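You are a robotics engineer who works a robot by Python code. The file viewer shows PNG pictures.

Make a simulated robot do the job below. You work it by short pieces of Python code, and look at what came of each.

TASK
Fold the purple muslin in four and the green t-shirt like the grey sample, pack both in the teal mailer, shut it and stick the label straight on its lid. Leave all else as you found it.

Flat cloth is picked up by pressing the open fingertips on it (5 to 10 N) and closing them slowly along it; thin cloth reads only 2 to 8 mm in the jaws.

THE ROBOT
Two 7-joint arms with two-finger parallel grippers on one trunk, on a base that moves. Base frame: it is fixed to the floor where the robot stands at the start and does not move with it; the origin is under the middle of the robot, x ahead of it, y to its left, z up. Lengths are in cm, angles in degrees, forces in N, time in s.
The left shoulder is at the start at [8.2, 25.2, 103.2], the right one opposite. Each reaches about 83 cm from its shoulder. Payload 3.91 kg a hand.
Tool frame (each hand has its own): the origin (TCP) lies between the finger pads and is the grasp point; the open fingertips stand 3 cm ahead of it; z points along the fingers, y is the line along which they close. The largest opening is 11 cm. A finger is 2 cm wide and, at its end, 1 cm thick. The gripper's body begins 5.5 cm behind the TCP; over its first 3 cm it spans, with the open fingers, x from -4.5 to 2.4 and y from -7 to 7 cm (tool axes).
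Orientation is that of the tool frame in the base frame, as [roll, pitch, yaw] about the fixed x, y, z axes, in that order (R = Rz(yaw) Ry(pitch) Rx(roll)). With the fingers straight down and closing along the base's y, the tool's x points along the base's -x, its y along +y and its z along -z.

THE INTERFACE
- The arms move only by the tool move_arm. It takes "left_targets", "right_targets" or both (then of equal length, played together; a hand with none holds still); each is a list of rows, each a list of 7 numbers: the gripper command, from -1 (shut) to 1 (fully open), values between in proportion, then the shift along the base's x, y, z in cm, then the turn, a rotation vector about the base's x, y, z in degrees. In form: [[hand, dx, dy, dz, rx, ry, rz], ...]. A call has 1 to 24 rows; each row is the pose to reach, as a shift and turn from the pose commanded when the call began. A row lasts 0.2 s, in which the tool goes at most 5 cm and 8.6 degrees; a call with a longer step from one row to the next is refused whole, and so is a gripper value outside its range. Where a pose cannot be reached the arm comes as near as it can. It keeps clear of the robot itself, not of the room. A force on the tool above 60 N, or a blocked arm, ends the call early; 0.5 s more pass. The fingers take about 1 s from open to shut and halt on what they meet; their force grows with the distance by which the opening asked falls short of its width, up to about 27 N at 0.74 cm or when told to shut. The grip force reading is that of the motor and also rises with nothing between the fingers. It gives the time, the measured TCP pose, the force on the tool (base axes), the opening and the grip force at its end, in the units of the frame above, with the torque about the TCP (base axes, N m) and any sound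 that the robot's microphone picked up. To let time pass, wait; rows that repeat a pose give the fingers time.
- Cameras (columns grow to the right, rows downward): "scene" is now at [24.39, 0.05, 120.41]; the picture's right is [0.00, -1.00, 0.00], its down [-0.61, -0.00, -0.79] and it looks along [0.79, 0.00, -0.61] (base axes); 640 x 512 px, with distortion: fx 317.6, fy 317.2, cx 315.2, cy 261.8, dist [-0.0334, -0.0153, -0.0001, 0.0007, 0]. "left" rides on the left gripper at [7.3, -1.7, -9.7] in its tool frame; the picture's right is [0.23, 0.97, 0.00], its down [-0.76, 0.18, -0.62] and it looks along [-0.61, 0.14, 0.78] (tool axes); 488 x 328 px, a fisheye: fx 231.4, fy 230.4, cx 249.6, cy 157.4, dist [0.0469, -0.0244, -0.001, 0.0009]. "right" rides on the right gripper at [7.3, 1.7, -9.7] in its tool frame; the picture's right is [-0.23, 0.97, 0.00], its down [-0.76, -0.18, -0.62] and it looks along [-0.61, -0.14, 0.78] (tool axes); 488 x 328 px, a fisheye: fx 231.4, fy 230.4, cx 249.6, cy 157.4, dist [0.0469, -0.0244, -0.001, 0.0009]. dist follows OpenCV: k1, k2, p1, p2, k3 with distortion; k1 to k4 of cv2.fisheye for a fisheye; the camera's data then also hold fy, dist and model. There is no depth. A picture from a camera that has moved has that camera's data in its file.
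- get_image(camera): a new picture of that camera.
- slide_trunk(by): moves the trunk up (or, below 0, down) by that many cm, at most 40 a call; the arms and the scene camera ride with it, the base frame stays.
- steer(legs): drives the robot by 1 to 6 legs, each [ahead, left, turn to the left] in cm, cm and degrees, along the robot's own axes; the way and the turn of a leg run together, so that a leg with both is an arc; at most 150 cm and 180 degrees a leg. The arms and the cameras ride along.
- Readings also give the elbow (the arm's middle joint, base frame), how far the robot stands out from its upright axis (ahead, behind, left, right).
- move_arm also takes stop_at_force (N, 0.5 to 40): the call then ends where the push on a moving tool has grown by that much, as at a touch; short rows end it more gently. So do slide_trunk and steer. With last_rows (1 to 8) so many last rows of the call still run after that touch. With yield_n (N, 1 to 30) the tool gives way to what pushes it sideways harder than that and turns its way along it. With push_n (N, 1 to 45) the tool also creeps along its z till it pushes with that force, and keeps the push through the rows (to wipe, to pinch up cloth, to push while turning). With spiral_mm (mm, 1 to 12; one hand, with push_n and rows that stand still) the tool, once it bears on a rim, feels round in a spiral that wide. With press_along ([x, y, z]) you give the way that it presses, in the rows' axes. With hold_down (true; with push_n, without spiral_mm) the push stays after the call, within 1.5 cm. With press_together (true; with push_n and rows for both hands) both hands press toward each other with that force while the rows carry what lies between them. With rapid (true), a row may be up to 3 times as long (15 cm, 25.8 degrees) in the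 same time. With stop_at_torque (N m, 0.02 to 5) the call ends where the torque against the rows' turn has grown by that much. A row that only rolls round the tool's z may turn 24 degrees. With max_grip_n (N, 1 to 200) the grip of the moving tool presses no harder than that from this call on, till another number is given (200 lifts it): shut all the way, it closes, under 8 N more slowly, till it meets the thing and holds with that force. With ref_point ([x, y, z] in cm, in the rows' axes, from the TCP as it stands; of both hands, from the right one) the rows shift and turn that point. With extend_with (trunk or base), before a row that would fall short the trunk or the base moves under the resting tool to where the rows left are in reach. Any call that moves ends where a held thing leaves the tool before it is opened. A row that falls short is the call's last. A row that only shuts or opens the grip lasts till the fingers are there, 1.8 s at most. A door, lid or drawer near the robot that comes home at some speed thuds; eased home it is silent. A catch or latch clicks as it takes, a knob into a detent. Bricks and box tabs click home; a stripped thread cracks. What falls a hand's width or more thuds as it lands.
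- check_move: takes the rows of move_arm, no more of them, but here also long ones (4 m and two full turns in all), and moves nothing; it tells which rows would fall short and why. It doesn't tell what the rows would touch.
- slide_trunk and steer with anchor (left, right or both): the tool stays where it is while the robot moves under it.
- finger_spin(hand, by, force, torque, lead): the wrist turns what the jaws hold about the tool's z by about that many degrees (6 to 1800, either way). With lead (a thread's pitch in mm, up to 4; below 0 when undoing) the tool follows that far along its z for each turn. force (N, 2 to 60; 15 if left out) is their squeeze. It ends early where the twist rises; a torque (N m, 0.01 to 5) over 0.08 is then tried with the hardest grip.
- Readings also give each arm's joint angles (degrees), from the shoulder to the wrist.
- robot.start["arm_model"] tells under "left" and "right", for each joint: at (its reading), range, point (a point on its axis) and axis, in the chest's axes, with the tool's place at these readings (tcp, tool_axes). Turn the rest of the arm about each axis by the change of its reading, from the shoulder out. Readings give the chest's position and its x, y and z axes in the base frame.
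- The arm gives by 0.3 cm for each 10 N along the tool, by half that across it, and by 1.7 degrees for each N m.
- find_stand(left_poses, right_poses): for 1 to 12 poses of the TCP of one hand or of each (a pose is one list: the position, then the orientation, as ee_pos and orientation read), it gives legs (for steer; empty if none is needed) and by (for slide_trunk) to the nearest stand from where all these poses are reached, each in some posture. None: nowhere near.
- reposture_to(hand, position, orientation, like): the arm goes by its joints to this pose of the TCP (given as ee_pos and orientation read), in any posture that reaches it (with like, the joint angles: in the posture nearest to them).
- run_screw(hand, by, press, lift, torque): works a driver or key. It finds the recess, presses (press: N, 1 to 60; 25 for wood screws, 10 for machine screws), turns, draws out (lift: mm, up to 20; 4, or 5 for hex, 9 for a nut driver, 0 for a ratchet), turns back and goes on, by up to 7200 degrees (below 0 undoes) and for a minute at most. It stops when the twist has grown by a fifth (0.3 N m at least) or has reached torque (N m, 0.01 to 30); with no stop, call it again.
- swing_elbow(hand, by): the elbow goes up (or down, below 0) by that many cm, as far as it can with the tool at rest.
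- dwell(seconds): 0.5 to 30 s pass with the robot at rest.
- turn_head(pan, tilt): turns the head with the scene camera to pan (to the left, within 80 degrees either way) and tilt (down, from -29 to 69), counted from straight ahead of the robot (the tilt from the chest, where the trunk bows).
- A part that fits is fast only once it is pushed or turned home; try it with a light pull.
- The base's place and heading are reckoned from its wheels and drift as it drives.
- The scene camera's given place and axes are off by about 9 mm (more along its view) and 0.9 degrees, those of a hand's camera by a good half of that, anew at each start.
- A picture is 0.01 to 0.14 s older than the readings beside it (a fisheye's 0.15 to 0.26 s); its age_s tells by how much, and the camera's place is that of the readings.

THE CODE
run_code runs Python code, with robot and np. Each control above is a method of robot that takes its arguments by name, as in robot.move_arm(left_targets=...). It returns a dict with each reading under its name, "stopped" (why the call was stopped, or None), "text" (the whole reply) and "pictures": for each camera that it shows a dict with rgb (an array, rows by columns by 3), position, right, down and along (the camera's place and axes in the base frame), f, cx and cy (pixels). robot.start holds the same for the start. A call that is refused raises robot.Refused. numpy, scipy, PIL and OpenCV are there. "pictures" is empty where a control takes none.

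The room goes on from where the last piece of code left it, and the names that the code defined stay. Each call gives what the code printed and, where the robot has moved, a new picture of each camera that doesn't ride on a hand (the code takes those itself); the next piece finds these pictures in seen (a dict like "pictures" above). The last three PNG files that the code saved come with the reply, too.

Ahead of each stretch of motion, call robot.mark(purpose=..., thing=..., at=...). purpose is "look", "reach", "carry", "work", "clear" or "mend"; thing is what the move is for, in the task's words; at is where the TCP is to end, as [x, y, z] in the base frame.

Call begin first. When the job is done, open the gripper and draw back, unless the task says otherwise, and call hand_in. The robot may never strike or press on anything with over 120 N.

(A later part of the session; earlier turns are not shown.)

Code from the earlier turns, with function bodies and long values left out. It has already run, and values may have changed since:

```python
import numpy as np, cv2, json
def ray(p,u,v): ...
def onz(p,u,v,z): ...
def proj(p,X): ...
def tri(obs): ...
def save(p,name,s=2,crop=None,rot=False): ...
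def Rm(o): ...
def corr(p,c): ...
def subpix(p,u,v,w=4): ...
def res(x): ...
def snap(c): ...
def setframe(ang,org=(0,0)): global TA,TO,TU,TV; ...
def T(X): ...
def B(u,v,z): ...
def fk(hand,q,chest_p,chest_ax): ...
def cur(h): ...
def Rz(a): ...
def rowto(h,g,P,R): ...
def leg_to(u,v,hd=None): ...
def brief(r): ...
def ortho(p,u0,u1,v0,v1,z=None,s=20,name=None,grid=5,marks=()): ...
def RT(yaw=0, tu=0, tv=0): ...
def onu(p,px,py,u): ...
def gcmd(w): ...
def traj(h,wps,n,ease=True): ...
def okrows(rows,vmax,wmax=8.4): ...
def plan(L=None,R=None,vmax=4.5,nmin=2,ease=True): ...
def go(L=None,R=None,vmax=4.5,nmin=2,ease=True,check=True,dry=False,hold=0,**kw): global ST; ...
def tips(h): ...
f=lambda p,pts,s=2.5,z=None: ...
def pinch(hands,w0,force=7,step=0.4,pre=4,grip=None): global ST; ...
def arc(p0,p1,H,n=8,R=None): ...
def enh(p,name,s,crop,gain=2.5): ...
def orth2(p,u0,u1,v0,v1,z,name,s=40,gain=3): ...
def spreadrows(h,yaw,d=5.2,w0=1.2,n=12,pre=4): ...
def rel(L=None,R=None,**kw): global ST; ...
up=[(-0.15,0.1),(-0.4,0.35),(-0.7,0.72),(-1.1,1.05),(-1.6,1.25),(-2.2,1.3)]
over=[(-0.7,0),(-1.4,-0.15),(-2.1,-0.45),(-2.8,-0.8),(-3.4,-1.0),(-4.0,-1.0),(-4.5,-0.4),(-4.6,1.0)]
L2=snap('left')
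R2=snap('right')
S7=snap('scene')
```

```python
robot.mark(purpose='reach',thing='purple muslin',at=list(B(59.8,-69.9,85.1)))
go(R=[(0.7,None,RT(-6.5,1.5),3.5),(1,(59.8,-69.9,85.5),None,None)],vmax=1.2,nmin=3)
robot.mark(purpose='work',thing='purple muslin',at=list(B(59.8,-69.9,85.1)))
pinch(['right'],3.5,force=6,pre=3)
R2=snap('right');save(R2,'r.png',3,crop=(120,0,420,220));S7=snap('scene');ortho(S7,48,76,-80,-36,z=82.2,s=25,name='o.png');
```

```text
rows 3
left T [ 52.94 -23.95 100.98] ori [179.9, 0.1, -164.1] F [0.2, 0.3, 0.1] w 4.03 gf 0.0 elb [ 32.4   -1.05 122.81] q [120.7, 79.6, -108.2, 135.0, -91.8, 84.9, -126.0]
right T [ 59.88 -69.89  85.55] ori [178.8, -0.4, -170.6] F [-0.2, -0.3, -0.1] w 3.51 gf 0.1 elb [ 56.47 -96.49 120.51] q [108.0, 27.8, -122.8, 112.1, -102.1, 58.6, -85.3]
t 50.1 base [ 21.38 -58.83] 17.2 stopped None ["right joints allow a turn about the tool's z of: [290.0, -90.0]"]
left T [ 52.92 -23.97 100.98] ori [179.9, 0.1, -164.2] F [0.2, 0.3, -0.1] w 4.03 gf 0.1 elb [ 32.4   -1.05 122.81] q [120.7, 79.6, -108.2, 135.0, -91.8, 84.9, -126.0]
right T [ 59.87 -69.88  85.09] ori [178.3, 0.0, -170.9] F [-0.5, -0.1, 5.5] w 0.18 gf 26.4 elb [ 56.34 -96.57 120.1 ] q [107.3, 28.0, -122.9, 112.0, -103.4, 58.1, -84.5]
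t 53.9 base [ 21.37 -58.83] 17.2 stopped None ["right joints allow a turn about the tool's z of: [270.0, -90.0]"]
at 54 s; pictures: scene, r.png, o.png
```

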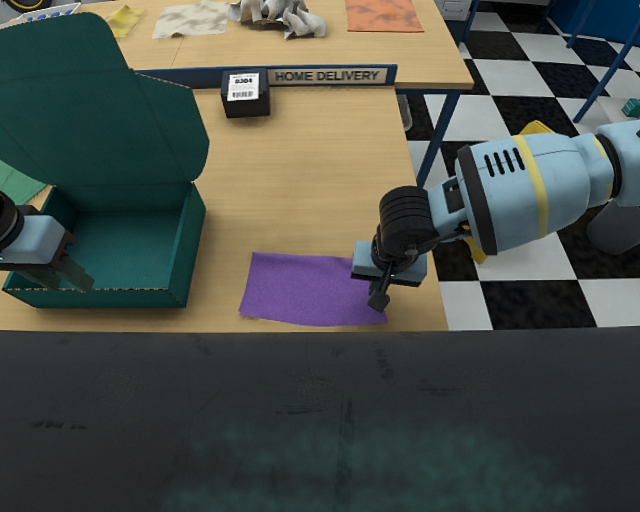

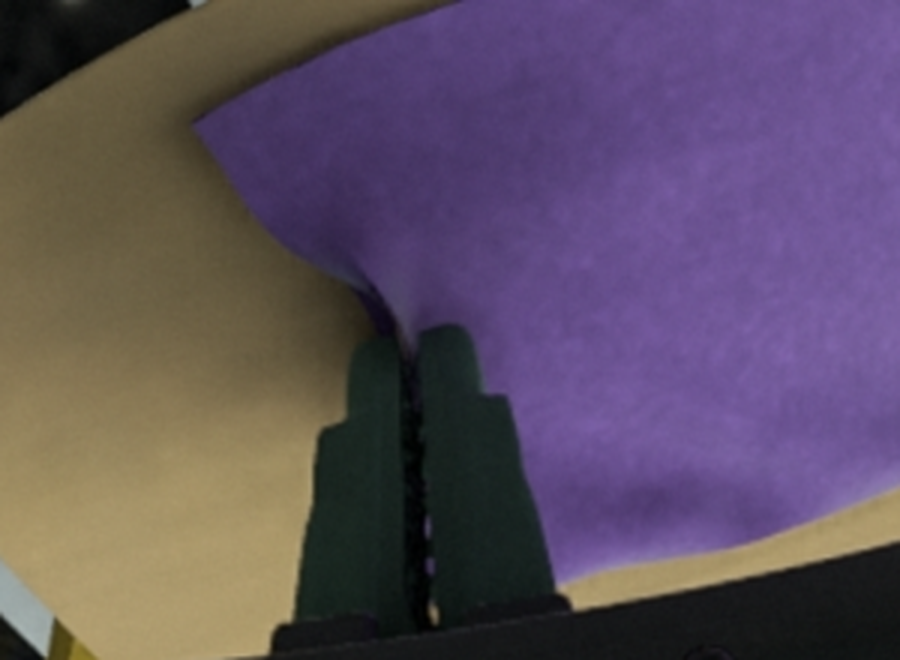

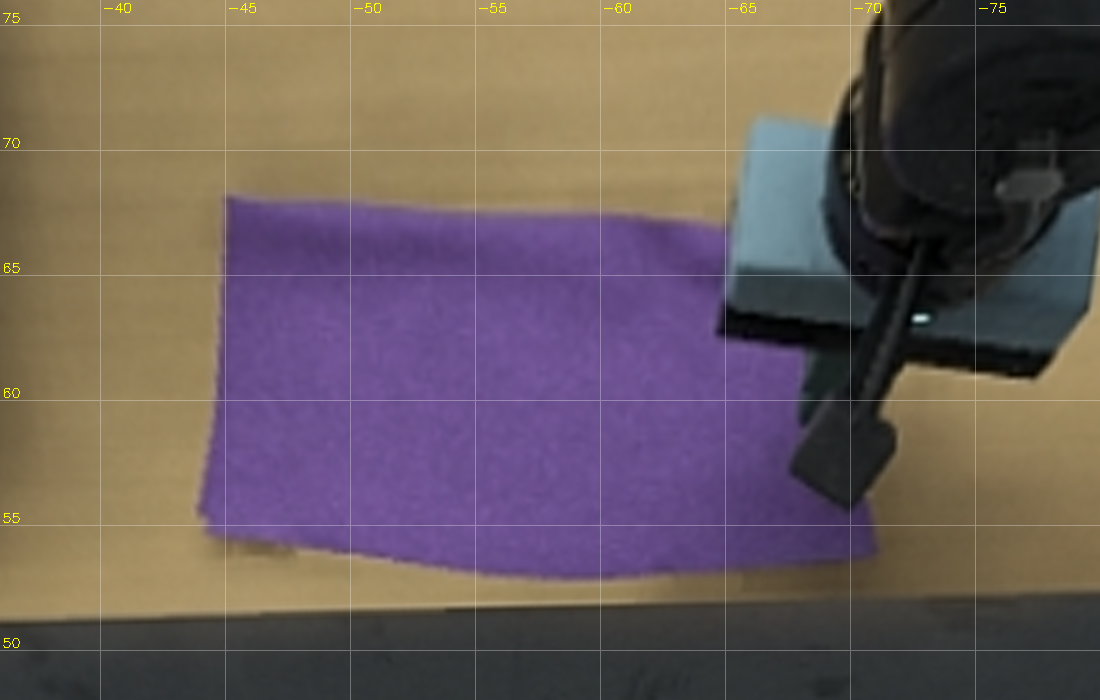

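```python
def Tv(d): return np.array([d@TU,d@TV,d[2]])
def tipT(h): p,R=cur(h); return T(p+3*R[:,2])
def tcp_of(tip,R): return np.array(tip,float)-3*Tv(R[:,2])
def foldarc(t0,t1,H,Rf,a0=0,a1=1,n=8):
    t0=np.array(t0,float);t1=np.array(t1,float);out=[]
    for i in range(1,n+1):
        k=a0+(a1-a0)*i/n; a=np.pi*k
        p=t0+(t1-t0)*(1-np.cos(a))/2; p[2]+=H*np.sin(a); R=Rf(k)
        out.append((i/n,tcp_of(p,R),R,None))
    return out
t0=tipT('right');t1=np.array([61.2,-47.7,83.0])
Rf=lambda k:RT(-6.5+3.3*k,1.5-19.5*min(1,k*1.4))
robot.mark(purpose='work',thing='purple muslin',at=list(B(*tcp_of(t1,Rf(1)))))
go(R=foldarc(t0,t1,9.6,Rf,0,0.7),vmax=2.5)
R2=snap('right');save(R2,'r.png',2);S7=snap('scene');save(S7,'s.png',5,crop=(200,170,400,340))
```

```text
rows 15
left T [ 52.94 -23.96 100.98] ori [179.9, 0.1, -164.2] F [0.2, 0.2, 0.1] w 4.03 gf 0.2 elb [ 32.4   -1.05 122.81] q [120.6, 79.5, -108.3, 135.0, -91.8, 84.9, -126.0]
right T [ 60.81 -51.34  93.21] ori [-162.4, 1.0, -168.4] F [-0.3, 0.0, 0.0] w 0.18 gf 26.0 elb [ 57.35 -74.03 122.71] q [111.0, -11.1, -113.3, 79.1, -81.0, 84.9, -86.9]
t 57.4 base [ 21.37 -58.83] 17.2 stopped None ["right joints allow a turn about the tool's z of: [150.0, -80.0]"]
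at 58 s; pictures: scene, r.png, s.png
```

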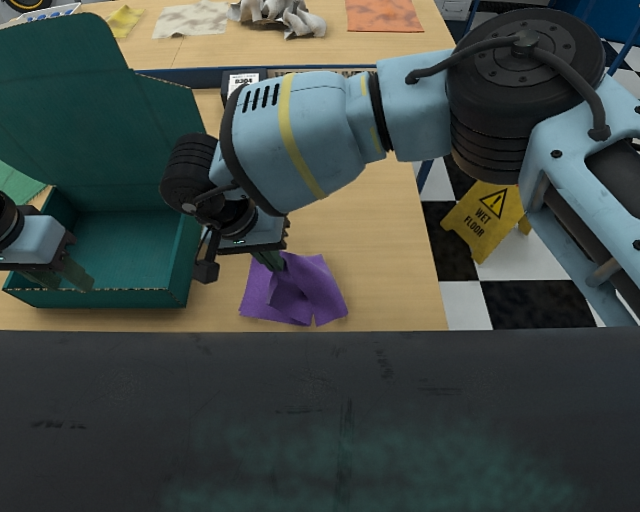

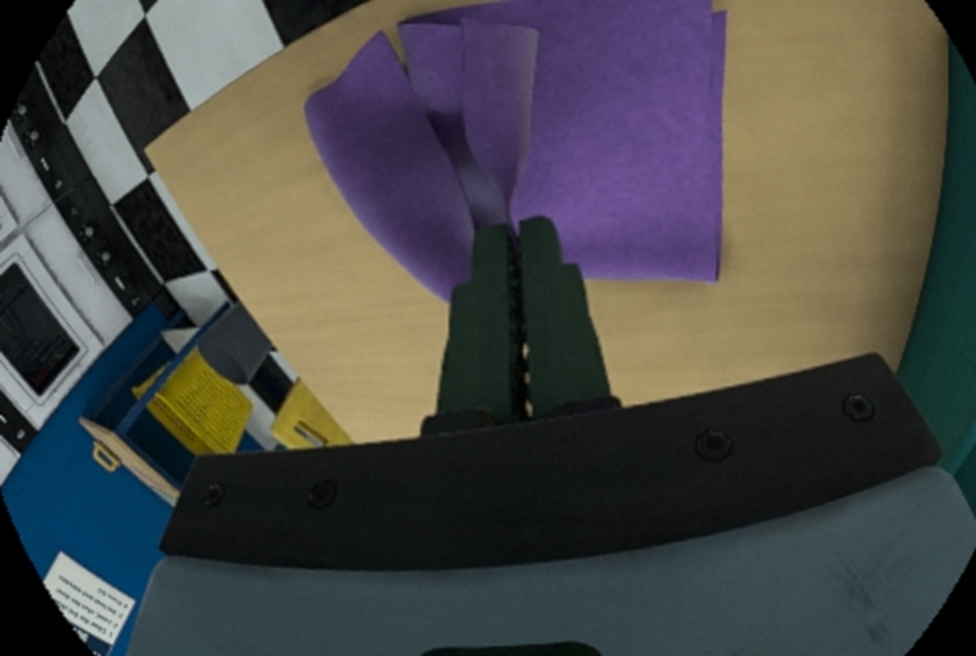

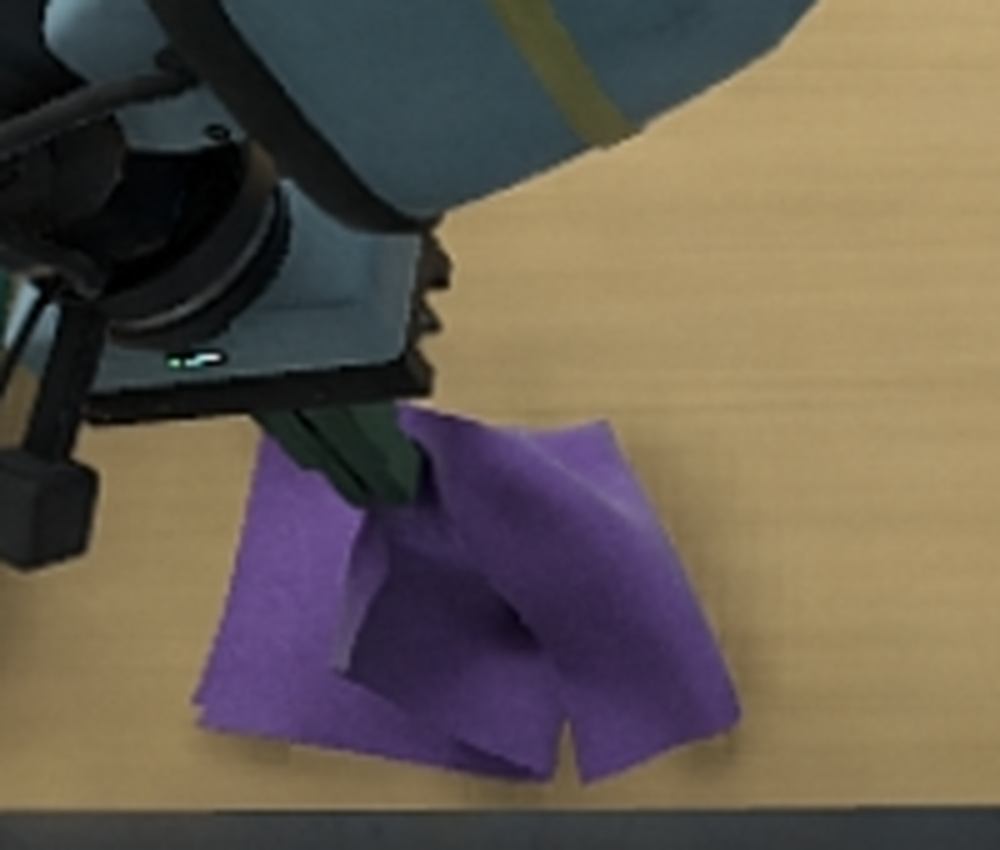

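```python
go(R=foldarc(t0,t1,9.6,Rf,0.7,1,n=4),vmax=2.0)
R2=snap('right');save(R2,'r.png',2);S7=snap('scene');save(S7,'s.png',5,crop=(200,170,400,340));orth2(R2,50,72,-68,-40,82.4,'c.png',s=35,gain=1.5)
```

```text
CHECK n= 7 right hand would fall short: row 7 (row 7: the arm would meet the robot's body; short by 0.8 cm and 0.0 degrees; the last pose is in reach with the trunk moved by -5.0 cm; with extend_with the robot looks for a place from which the rows are in reach)
at 58 s; pictures: scene, r.png, s.png, c.png
```

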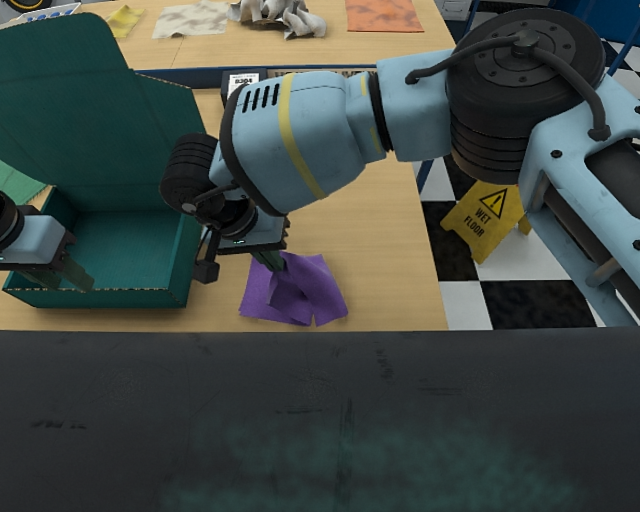

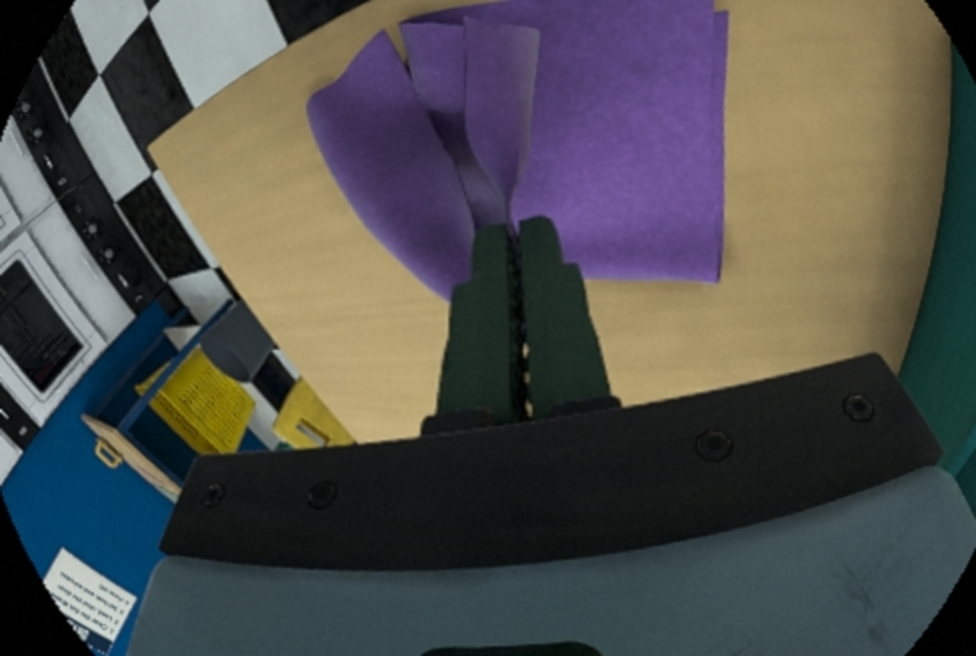

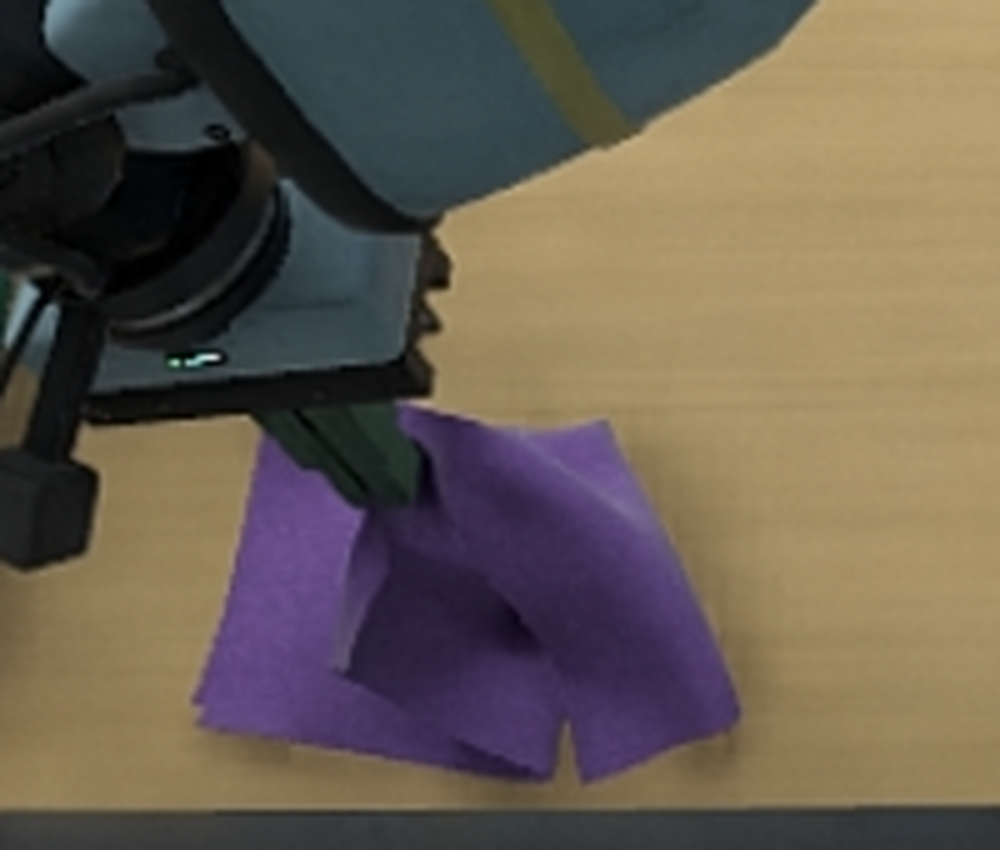

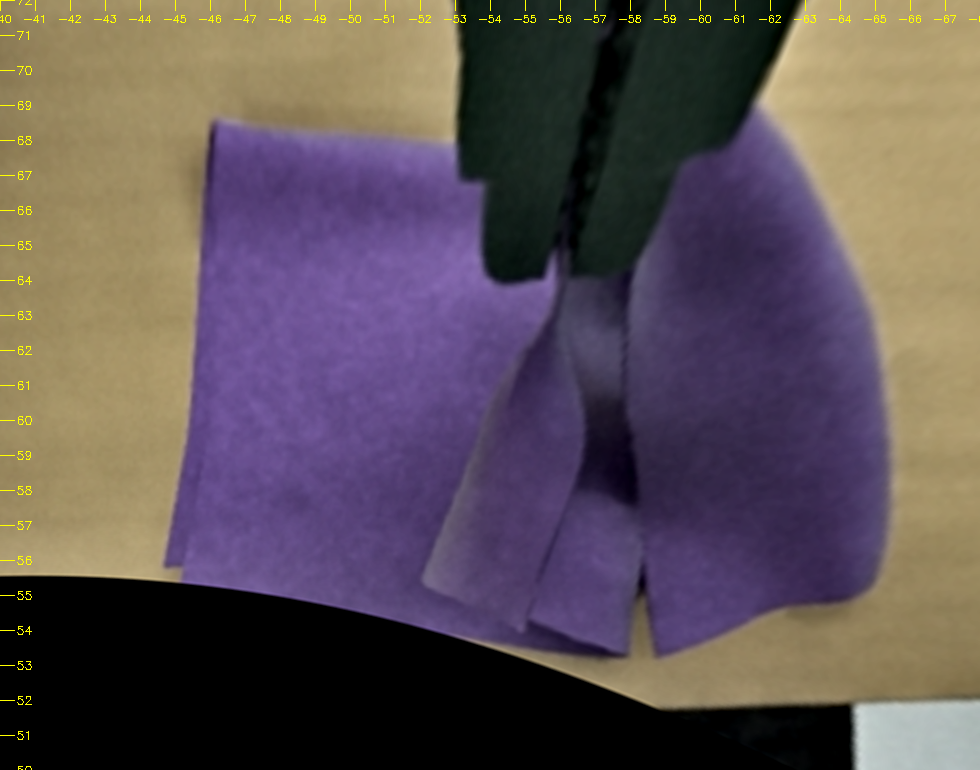

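```python
Rf2=lambda k:RT(-6.5+3.3*k,np.interp(k,[0.7,1],[-17.6,-9]))
go(R=foldarc(t0,t1,9.6,Rf2,0.7,1,n=4),vmax=2.0)
R2=snap('right');save(R2,'r.png',2);S7=snap('scene');save(S7,'s.png',5,crop=(200,170,400,340));orth2(R2,50,72,-68,-40,82.4,'c.png',s=35,gain=1.5)
```

```text
rows 7
left T [ 52.95 -23.97 100.97] ori [179.9, 0.1, -164.2] F [0.2, 0.2, 0.0] w 4.03 gf 0.0 elb [ 32.4   -1.05 122.81] q [120.6, 79.5, -108.3, 135.0, -91.8, 84.9, -126.0]
right T [ 61.25 -47.29  85.96] ori [-170.7, 0.4, -167.4] F [-0.6, -0.2, 0.3] w 0.18 gf 25.8 elb [ 56.38 -71.97 117.3 ] q [101.4, -15.0, -115.8, 69.4, -87.0, 74.7, -90.6]
t 60.0 base [ 21.37 -58.83] 17.2 stopped None ["right joints allow a turn about the tool's z of: [180.0, -80.0]"]
at 60 s; pictures: scene, r.png, s.png, c.png
```

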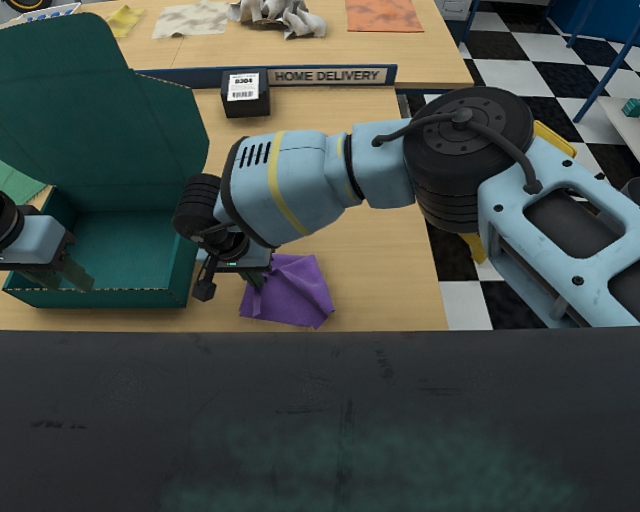

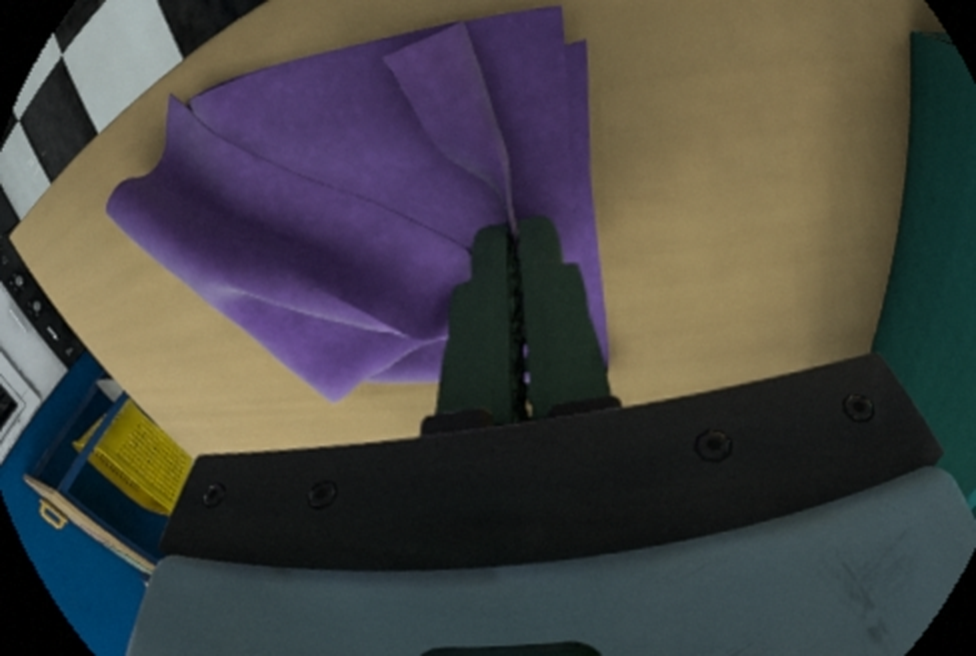

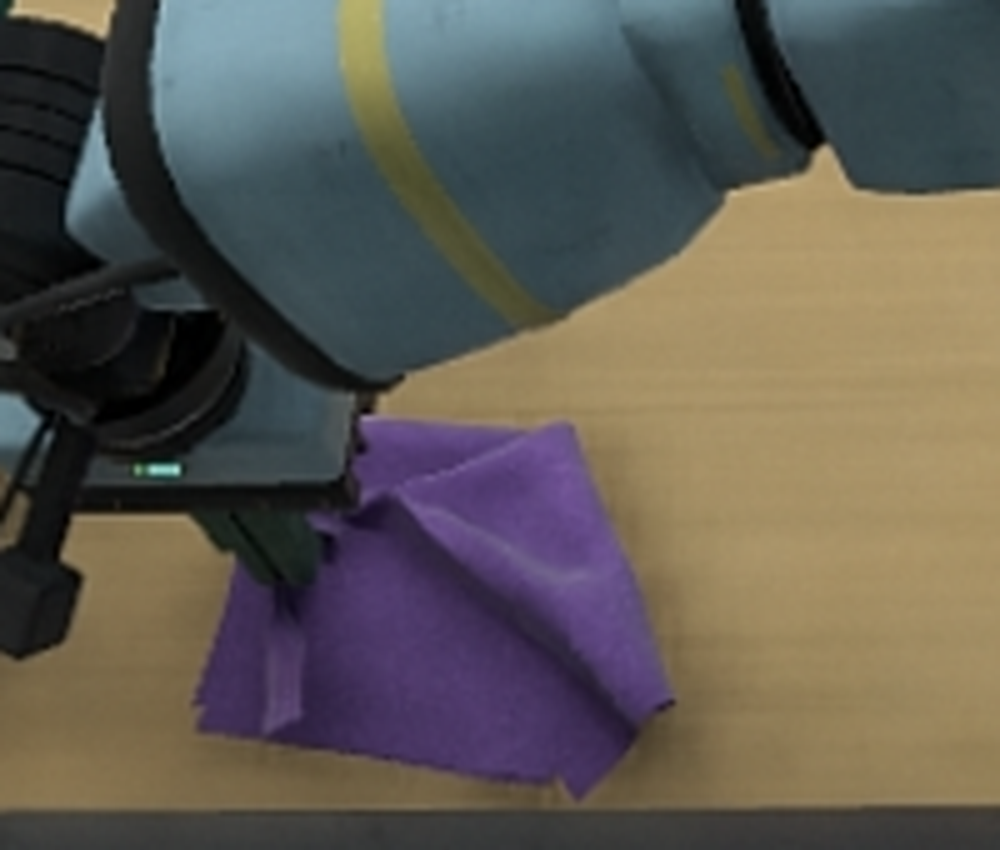

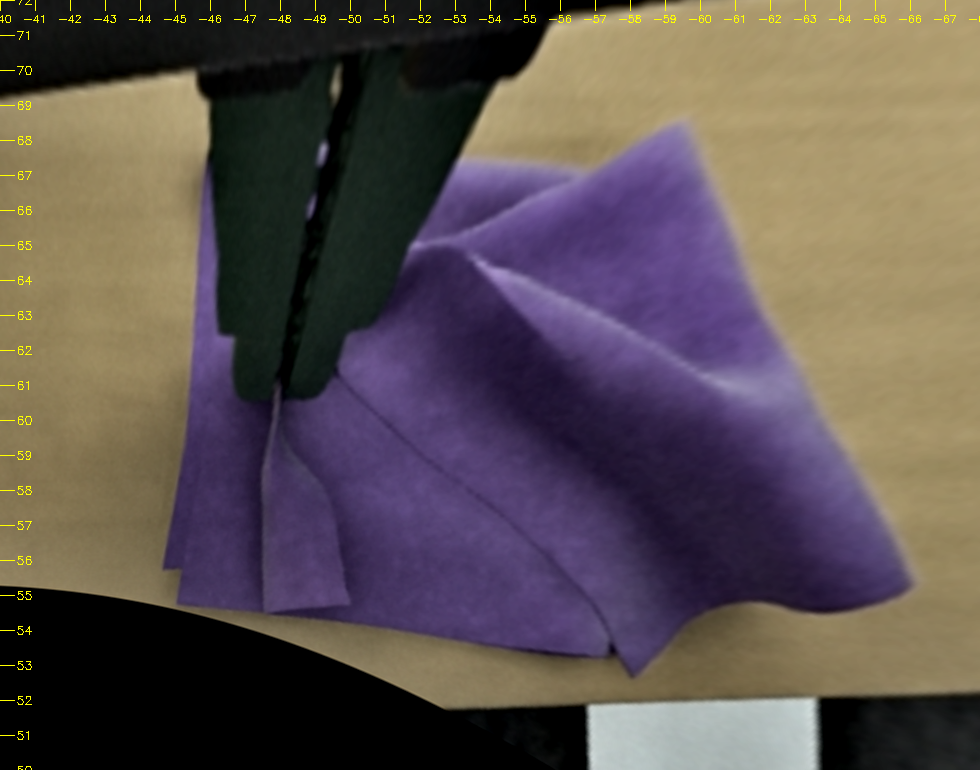

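```python
def tw(s,tip,R,w=None): return (s,tcp_of(tip,R),R,w)
robot.mark(purpose='clear',thing='purple muslin',at=list(B(59,-47,91)))
go(R=[tw(0.2,(61.2,-47.3,83.0),RT(-3,-8),1.5),tw(0.6,(61.3,-44.2,83.0),RT(-3,0),1.8),tw(0.8,(61,-44.0,85.5),RT(-3,0),2.5),tw(1,(60,-48,88.5),RT(-3,0),3.2)],vmax=1.6,ease=False)
R2=snap('right');save(R2,'r.png',2);S7=snap('scene');save(S7,'s.png',5,crop=(200,170,400,340));orth2(R2,50,72,-68,-40,82.4,'c.png',s=35,gain=1.5)
```

```text
rows 22
left T [ 52.94 -23.95 100.96] ori [179.9, 0.1, -164.1] F [0.3, 0.2, 0.2] w 4.03 gf 0.1 elb [ 32.42  -1.09 122.89] q [120.6, 79.5, -108.4, 134.9, -91.9, 84.8, -126.0]
right T [ 59.99 -48.03  91.44] ori [179.7, 0.4, -167.4] F [-0.5, 0.0, 0.2] w 3.22 gf 0.0 elb [ 58.11 -76.91 121.38] q [108.4, -6.0, -111.3, 86.0, -87.3, 68.5, -84.3]
t 65.1 base [ 21.37 -58.83] 17.2 stopped None ["right joints allow a turn about the tool's z of: [260.0, -80.0]"]
at 65 s; pictures: scene, r.png, s.png, c.png
```

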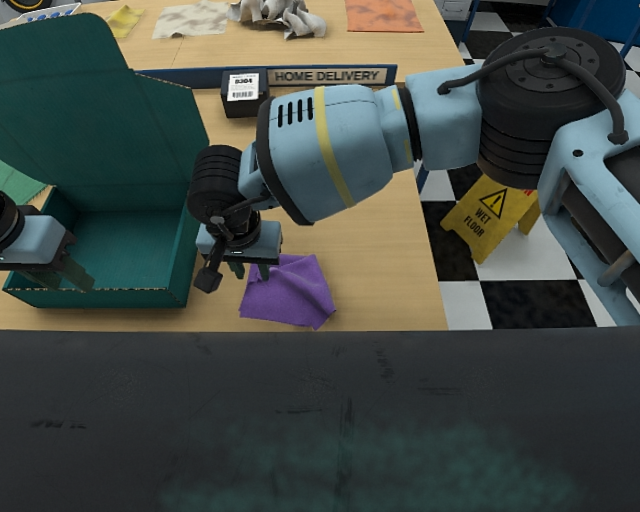

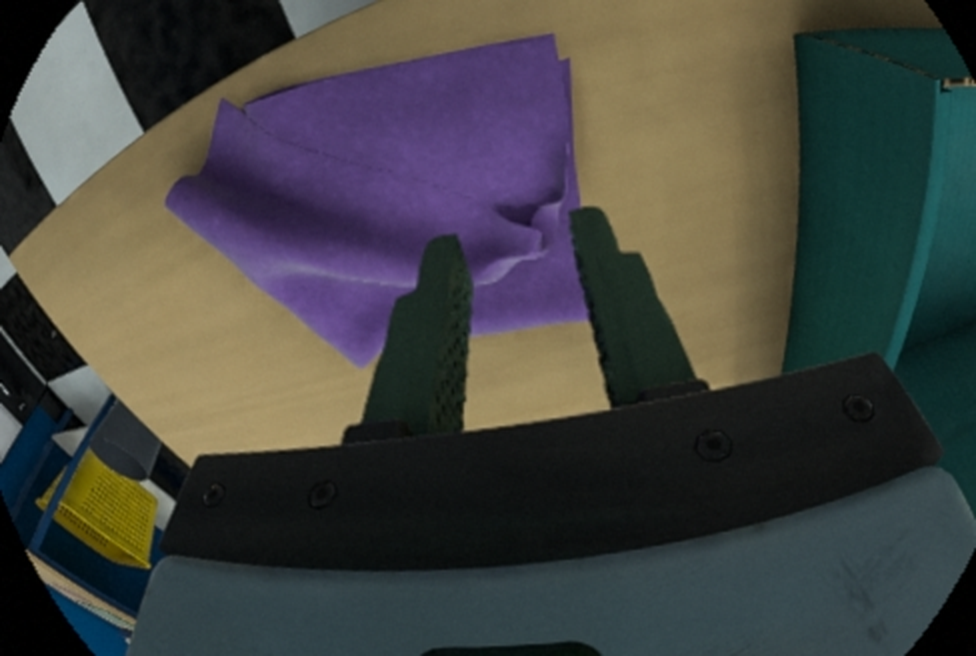

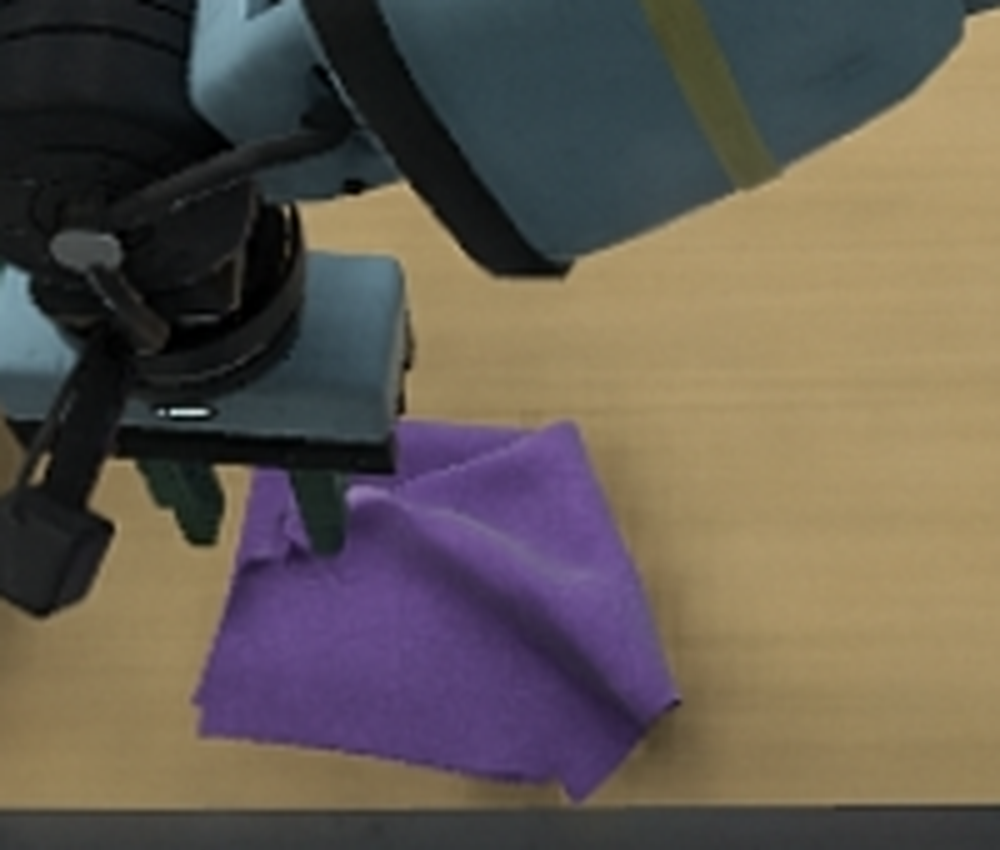

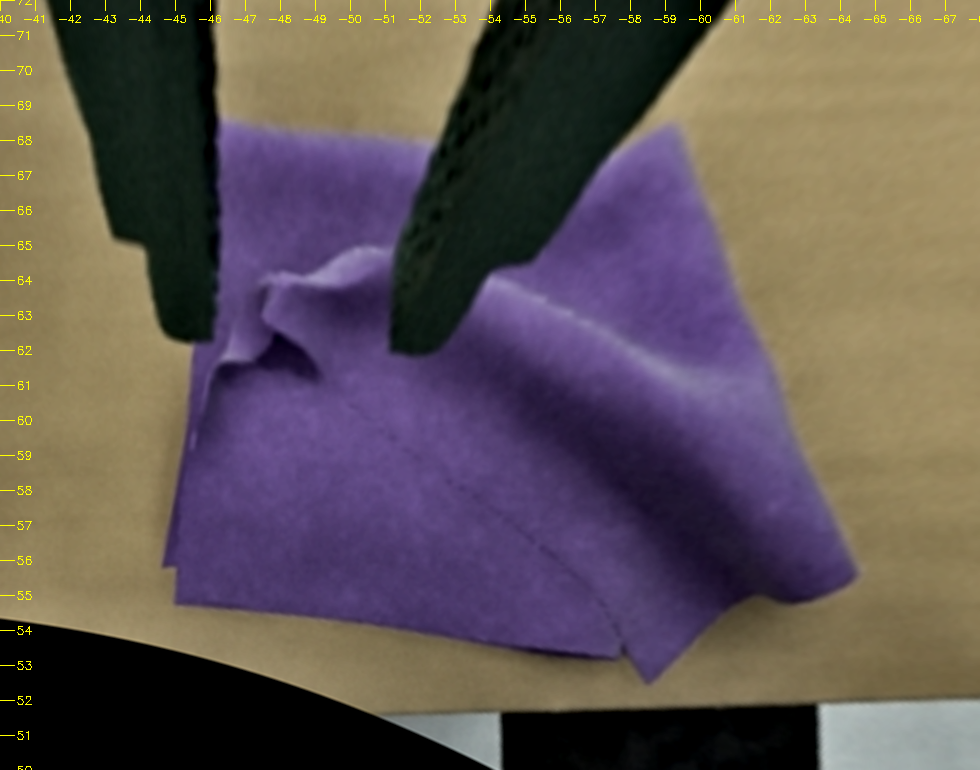

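```python
print(robot.check_move(right_targets=[rowto('right',0,B(53.2,-59,85.2),RT(-90)),rowto('right',0,B(55,-57,97),RT(-110)),rowto('right',0,B(56.8,-46,86),RT(-135)),rowto('right',0,B(54.5,-43.5,86),RT(-135))])['text'])
robot.mark(purpose='mend',thing='purple muslin',at=list(B(53.2,-59.1,87.3)))
go(R=[(0.5,(56,-55,90.5),None,None),(1,(53.2,-59.1,87.3),RT(-90),2.4)])
R2=snap('right');save(R2,'r.png',2);orth2(R2,48,66,-68,-50,82.2,'c.png',s=45,gain=1.8)
print([T(t) for t in tips('right')])
```

```text
every row is in reach
rows 16
left T [ 52.94 -23.98 100.98] ori [179.9, 0.1, -164.2] F [0.2, 0.1, 0.0] w 4.03 gf 0.1 elb [ 32.42  -1.09 122.89] q [120.5, 79.5, -108.4, 134.9, -91.9, 84.7, -126.0]
right T [ 53.21 -59.08  87.35] ori [-179.5, -0.5, 105.7] F [-0.7, -0.5, 0.7] w 2.33 gf 0.0 elb [ 58.74 -86.12 120.51] q [107.2, 9.6, -118.7, 113.2, -101.4, 63.1, 17.3]
t 68.6 base [ 21.37 -58.83] 17.2 stopped None ["right joints allow a turn about the tool's z of: [160.0, -190.0]"]
[array([ 52.02, -58.05,  84.37]), array([ 52.02, -60.05,  84.35]), array([ 54.35, -58.05,  84.35]), array([ 54.35, -60.05,  84.33])]
at 69 s; pictures: scene, r.png, c.png
```

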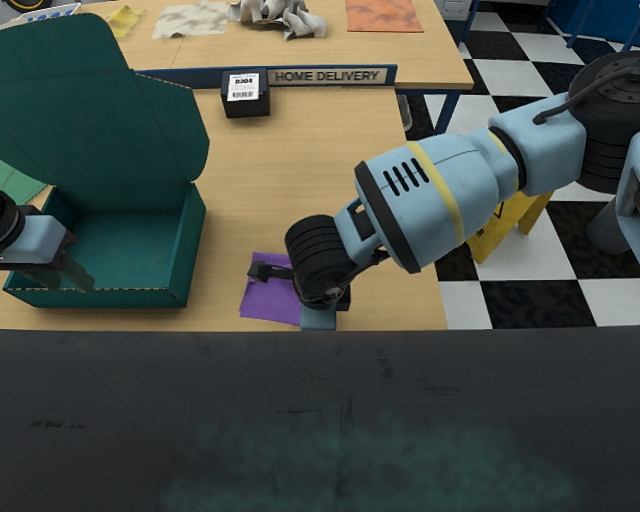

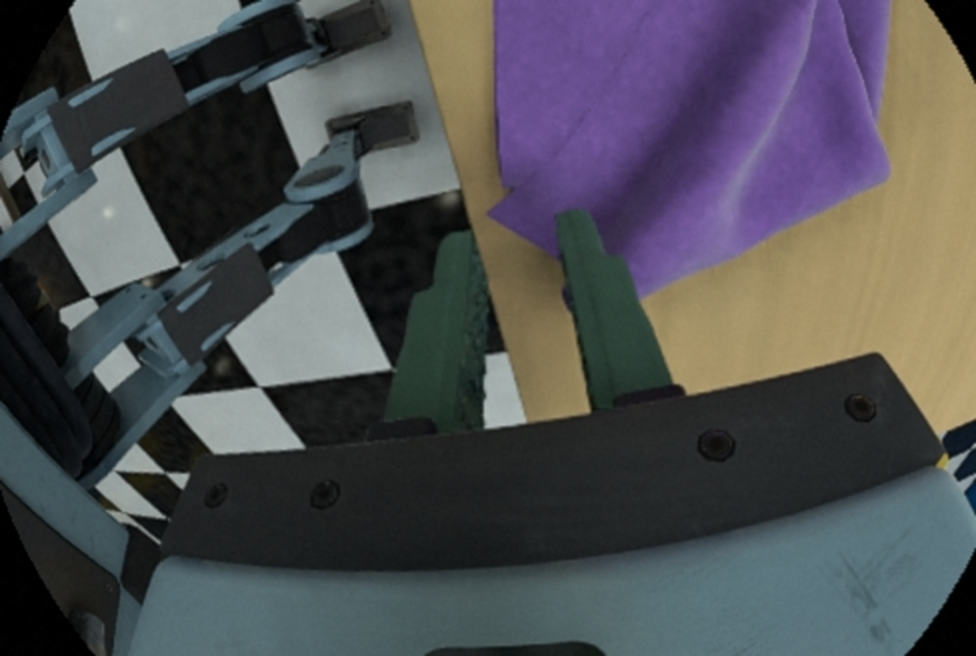

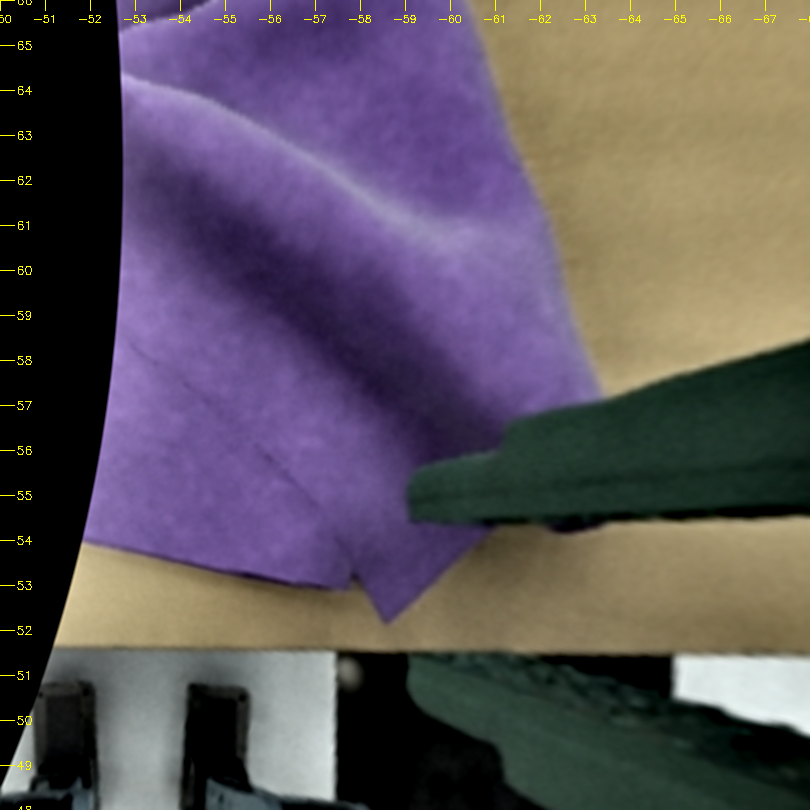

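```python
go(R=[(1,(53.1,-59.25,85.5),RT(-90,0,0.8),None)],vmax=1.2,nmin=2)
pinch(['right'],2.4,force=6,pre=3)
go(R=[(1,(53.8,-58.6,88.2),RT(-95),None)],vmax=1.5)
R2=snap('right');save(R2,'r.png',2);S7=snap('scene');save(S7,'s.png',5,crop=(200,170,400,340))
```

```text
rows 2
left T [ 52.95 -23.97 100.98] ori [179.9, 0.1, -164.1] F [0.1, 0.2, 0.2] w 4.03 gf 0.1 elb [ 32.42  -1.09 122.89] q [120.5, 79.5, -108.4, 134.9, -91.9, 84.7, -126.0]
right T [ 53.1  -59.26  85.51] ori [179.1, 0.3, 105.7] F [0.0, -0.4, 0.7] w 2.33 gf 0.1 elb [ 58.71 -85.5  119.39] q [105.4, 8.5, -120.5, 112.3, -104.9, 63.0, 19.3]
t 69.4 base [ 21.38 -58.83] 17.2 stopped None ["right joints allow a turn about the tool's z of: [180.0, -190.0]"]
left T [ 52.92 -23.97 100.98] ori [179.9, 0.1, -164.1] F [0.2, 0.0, 0.2] w 4.03 gf 0.1 elb [ 32.42  -1.09 122.89] q [120.5, 79.5, -108.4, 134.9, -91.9, 84.7, -126.0]
right T [ 53.17 -59.23  85.1 ] ori [178.7, 0.0, 105.5] F [-0.7, 0.0, 5.1] w 0.18 gf 27.5 elb [ 58.72 -85.49 119.1 ] q [104.9, 8.6, -120.8, 112.0, -106.1, 62.7, 19.7]
t 73.0 base [ 21.37 -58.83] 17.2 stopped None ["right joints allow a turn about the tool's z of: [190.0, -190.0]"]
rows 4
left T [ 52.94 -23.96 100.98] ori [179.9, 0.1, -164.1] F [0.2, 0.0, 0.2] w 4.03 gf 0.1 elb [ 32.42  -1.09 122.89] q [120.5, 79.5, -108.4, 134.9, -91.9, 84.8, -126.0]
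right T [ 53.78 -58.64  87.98] ori [-179.5, 0.1, 101.0] F [0.0, -0.1, 0.0] w 0.18 gf 27.2 elb [ 58.8  -85.94 120.4 ] q [107.0, 9.4, -117.1, 112.0, -100.1, 65.0, 20.6]
t 74.3 base [ 21.37 -58.83] 17.2 stopped None ["right joints allow a turn about the tool's z of: [170.0, -190.0]"]
at 74 s; pictures: scene, r.png, s.png
```

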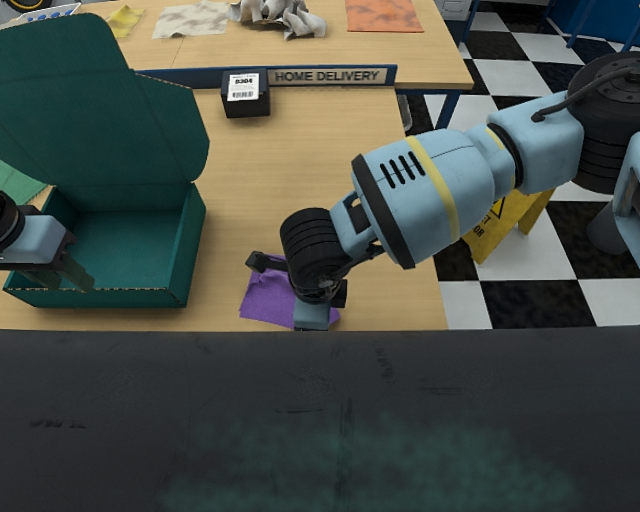

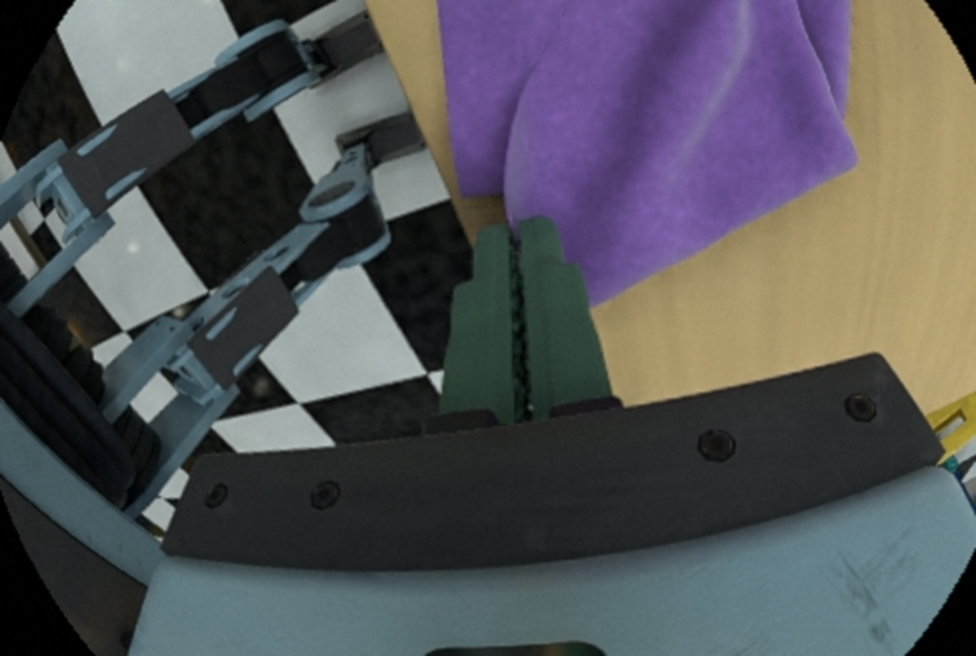

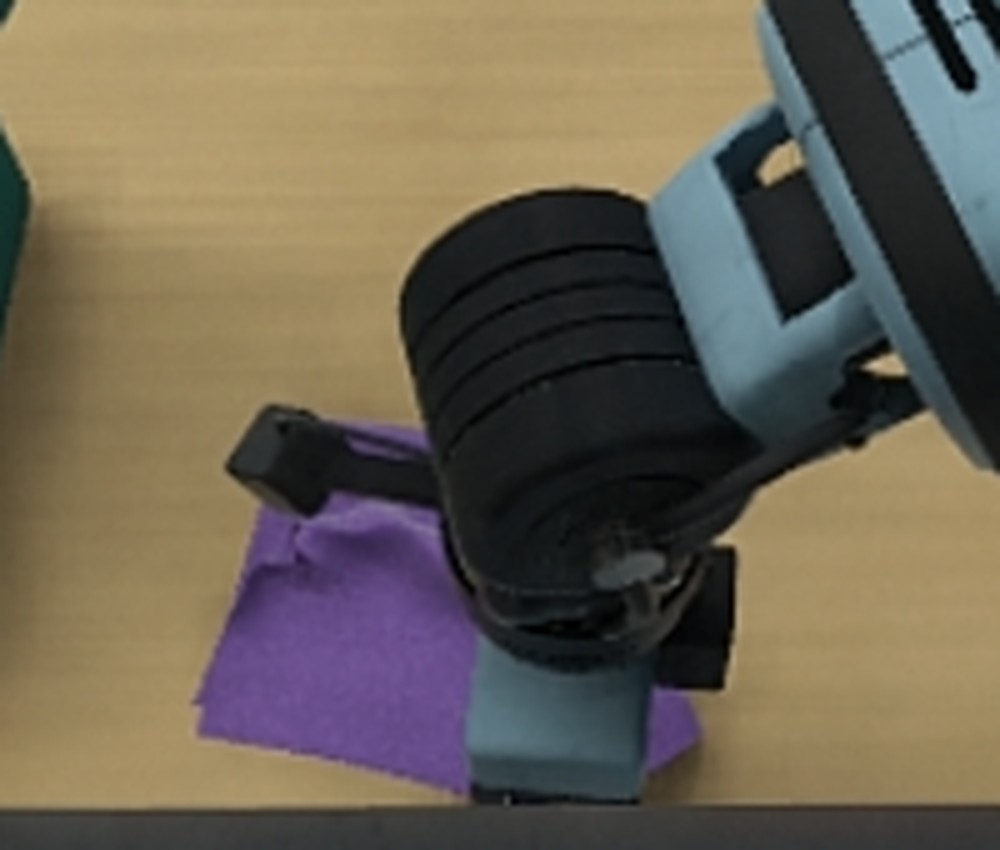

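```python
robot.mark(purpose='work',thing='purple muslin',at=list(B(57.2,-46.5,86.2)))
go(R=[tw(0.3,(56.5,-57,92.8),RT(-110)),tw(0.55,(59,-52,91.3),RT(-125)),tw(0.8,(59.2,-48,86.8),RT(-135)),tw(1,(57.2,-46.5,83.2),RT(-135))],vmax=2.0)
R2=snap('right');save(R2,'r.png',2);S7=snap('scene');save(S7,'s.png',5,crop=(200,170,400,340));orth2(R2,50,72,-68,-40,82.4,'c.png',s=35,gain=1.5)
```

```text
rows 20
left T [ 52.94 -23.96 100.97] ori [179.9, 0.1, -164.1] F [0.2, 0.1, 0.2] w 4.03 gf 0.0 elb [ 32.41  -1.09 122.79] q [120.7, 79.6, -108.3, 135.0, -91.8, 84.9, -126.0]
right T [ 57.18 -46.44  86.15] ori [180.0, 0.1, 60.2] F [-0.3, -0.8, -0.1] w 0.18 gf 26.5 elb [ 57.37 -74.76 117.41] q [101.5, -9.8, -113.6, 83.5, -93.0, 67.0, 51.8]
t 78.5 base [ 21.37 -58.83] 17.2 stopped None ["right joints allow a turn about the tool's z of: [120.0, -220.0]"]
at 79 s; pictures: scene, r.png, s.png, c.png
```

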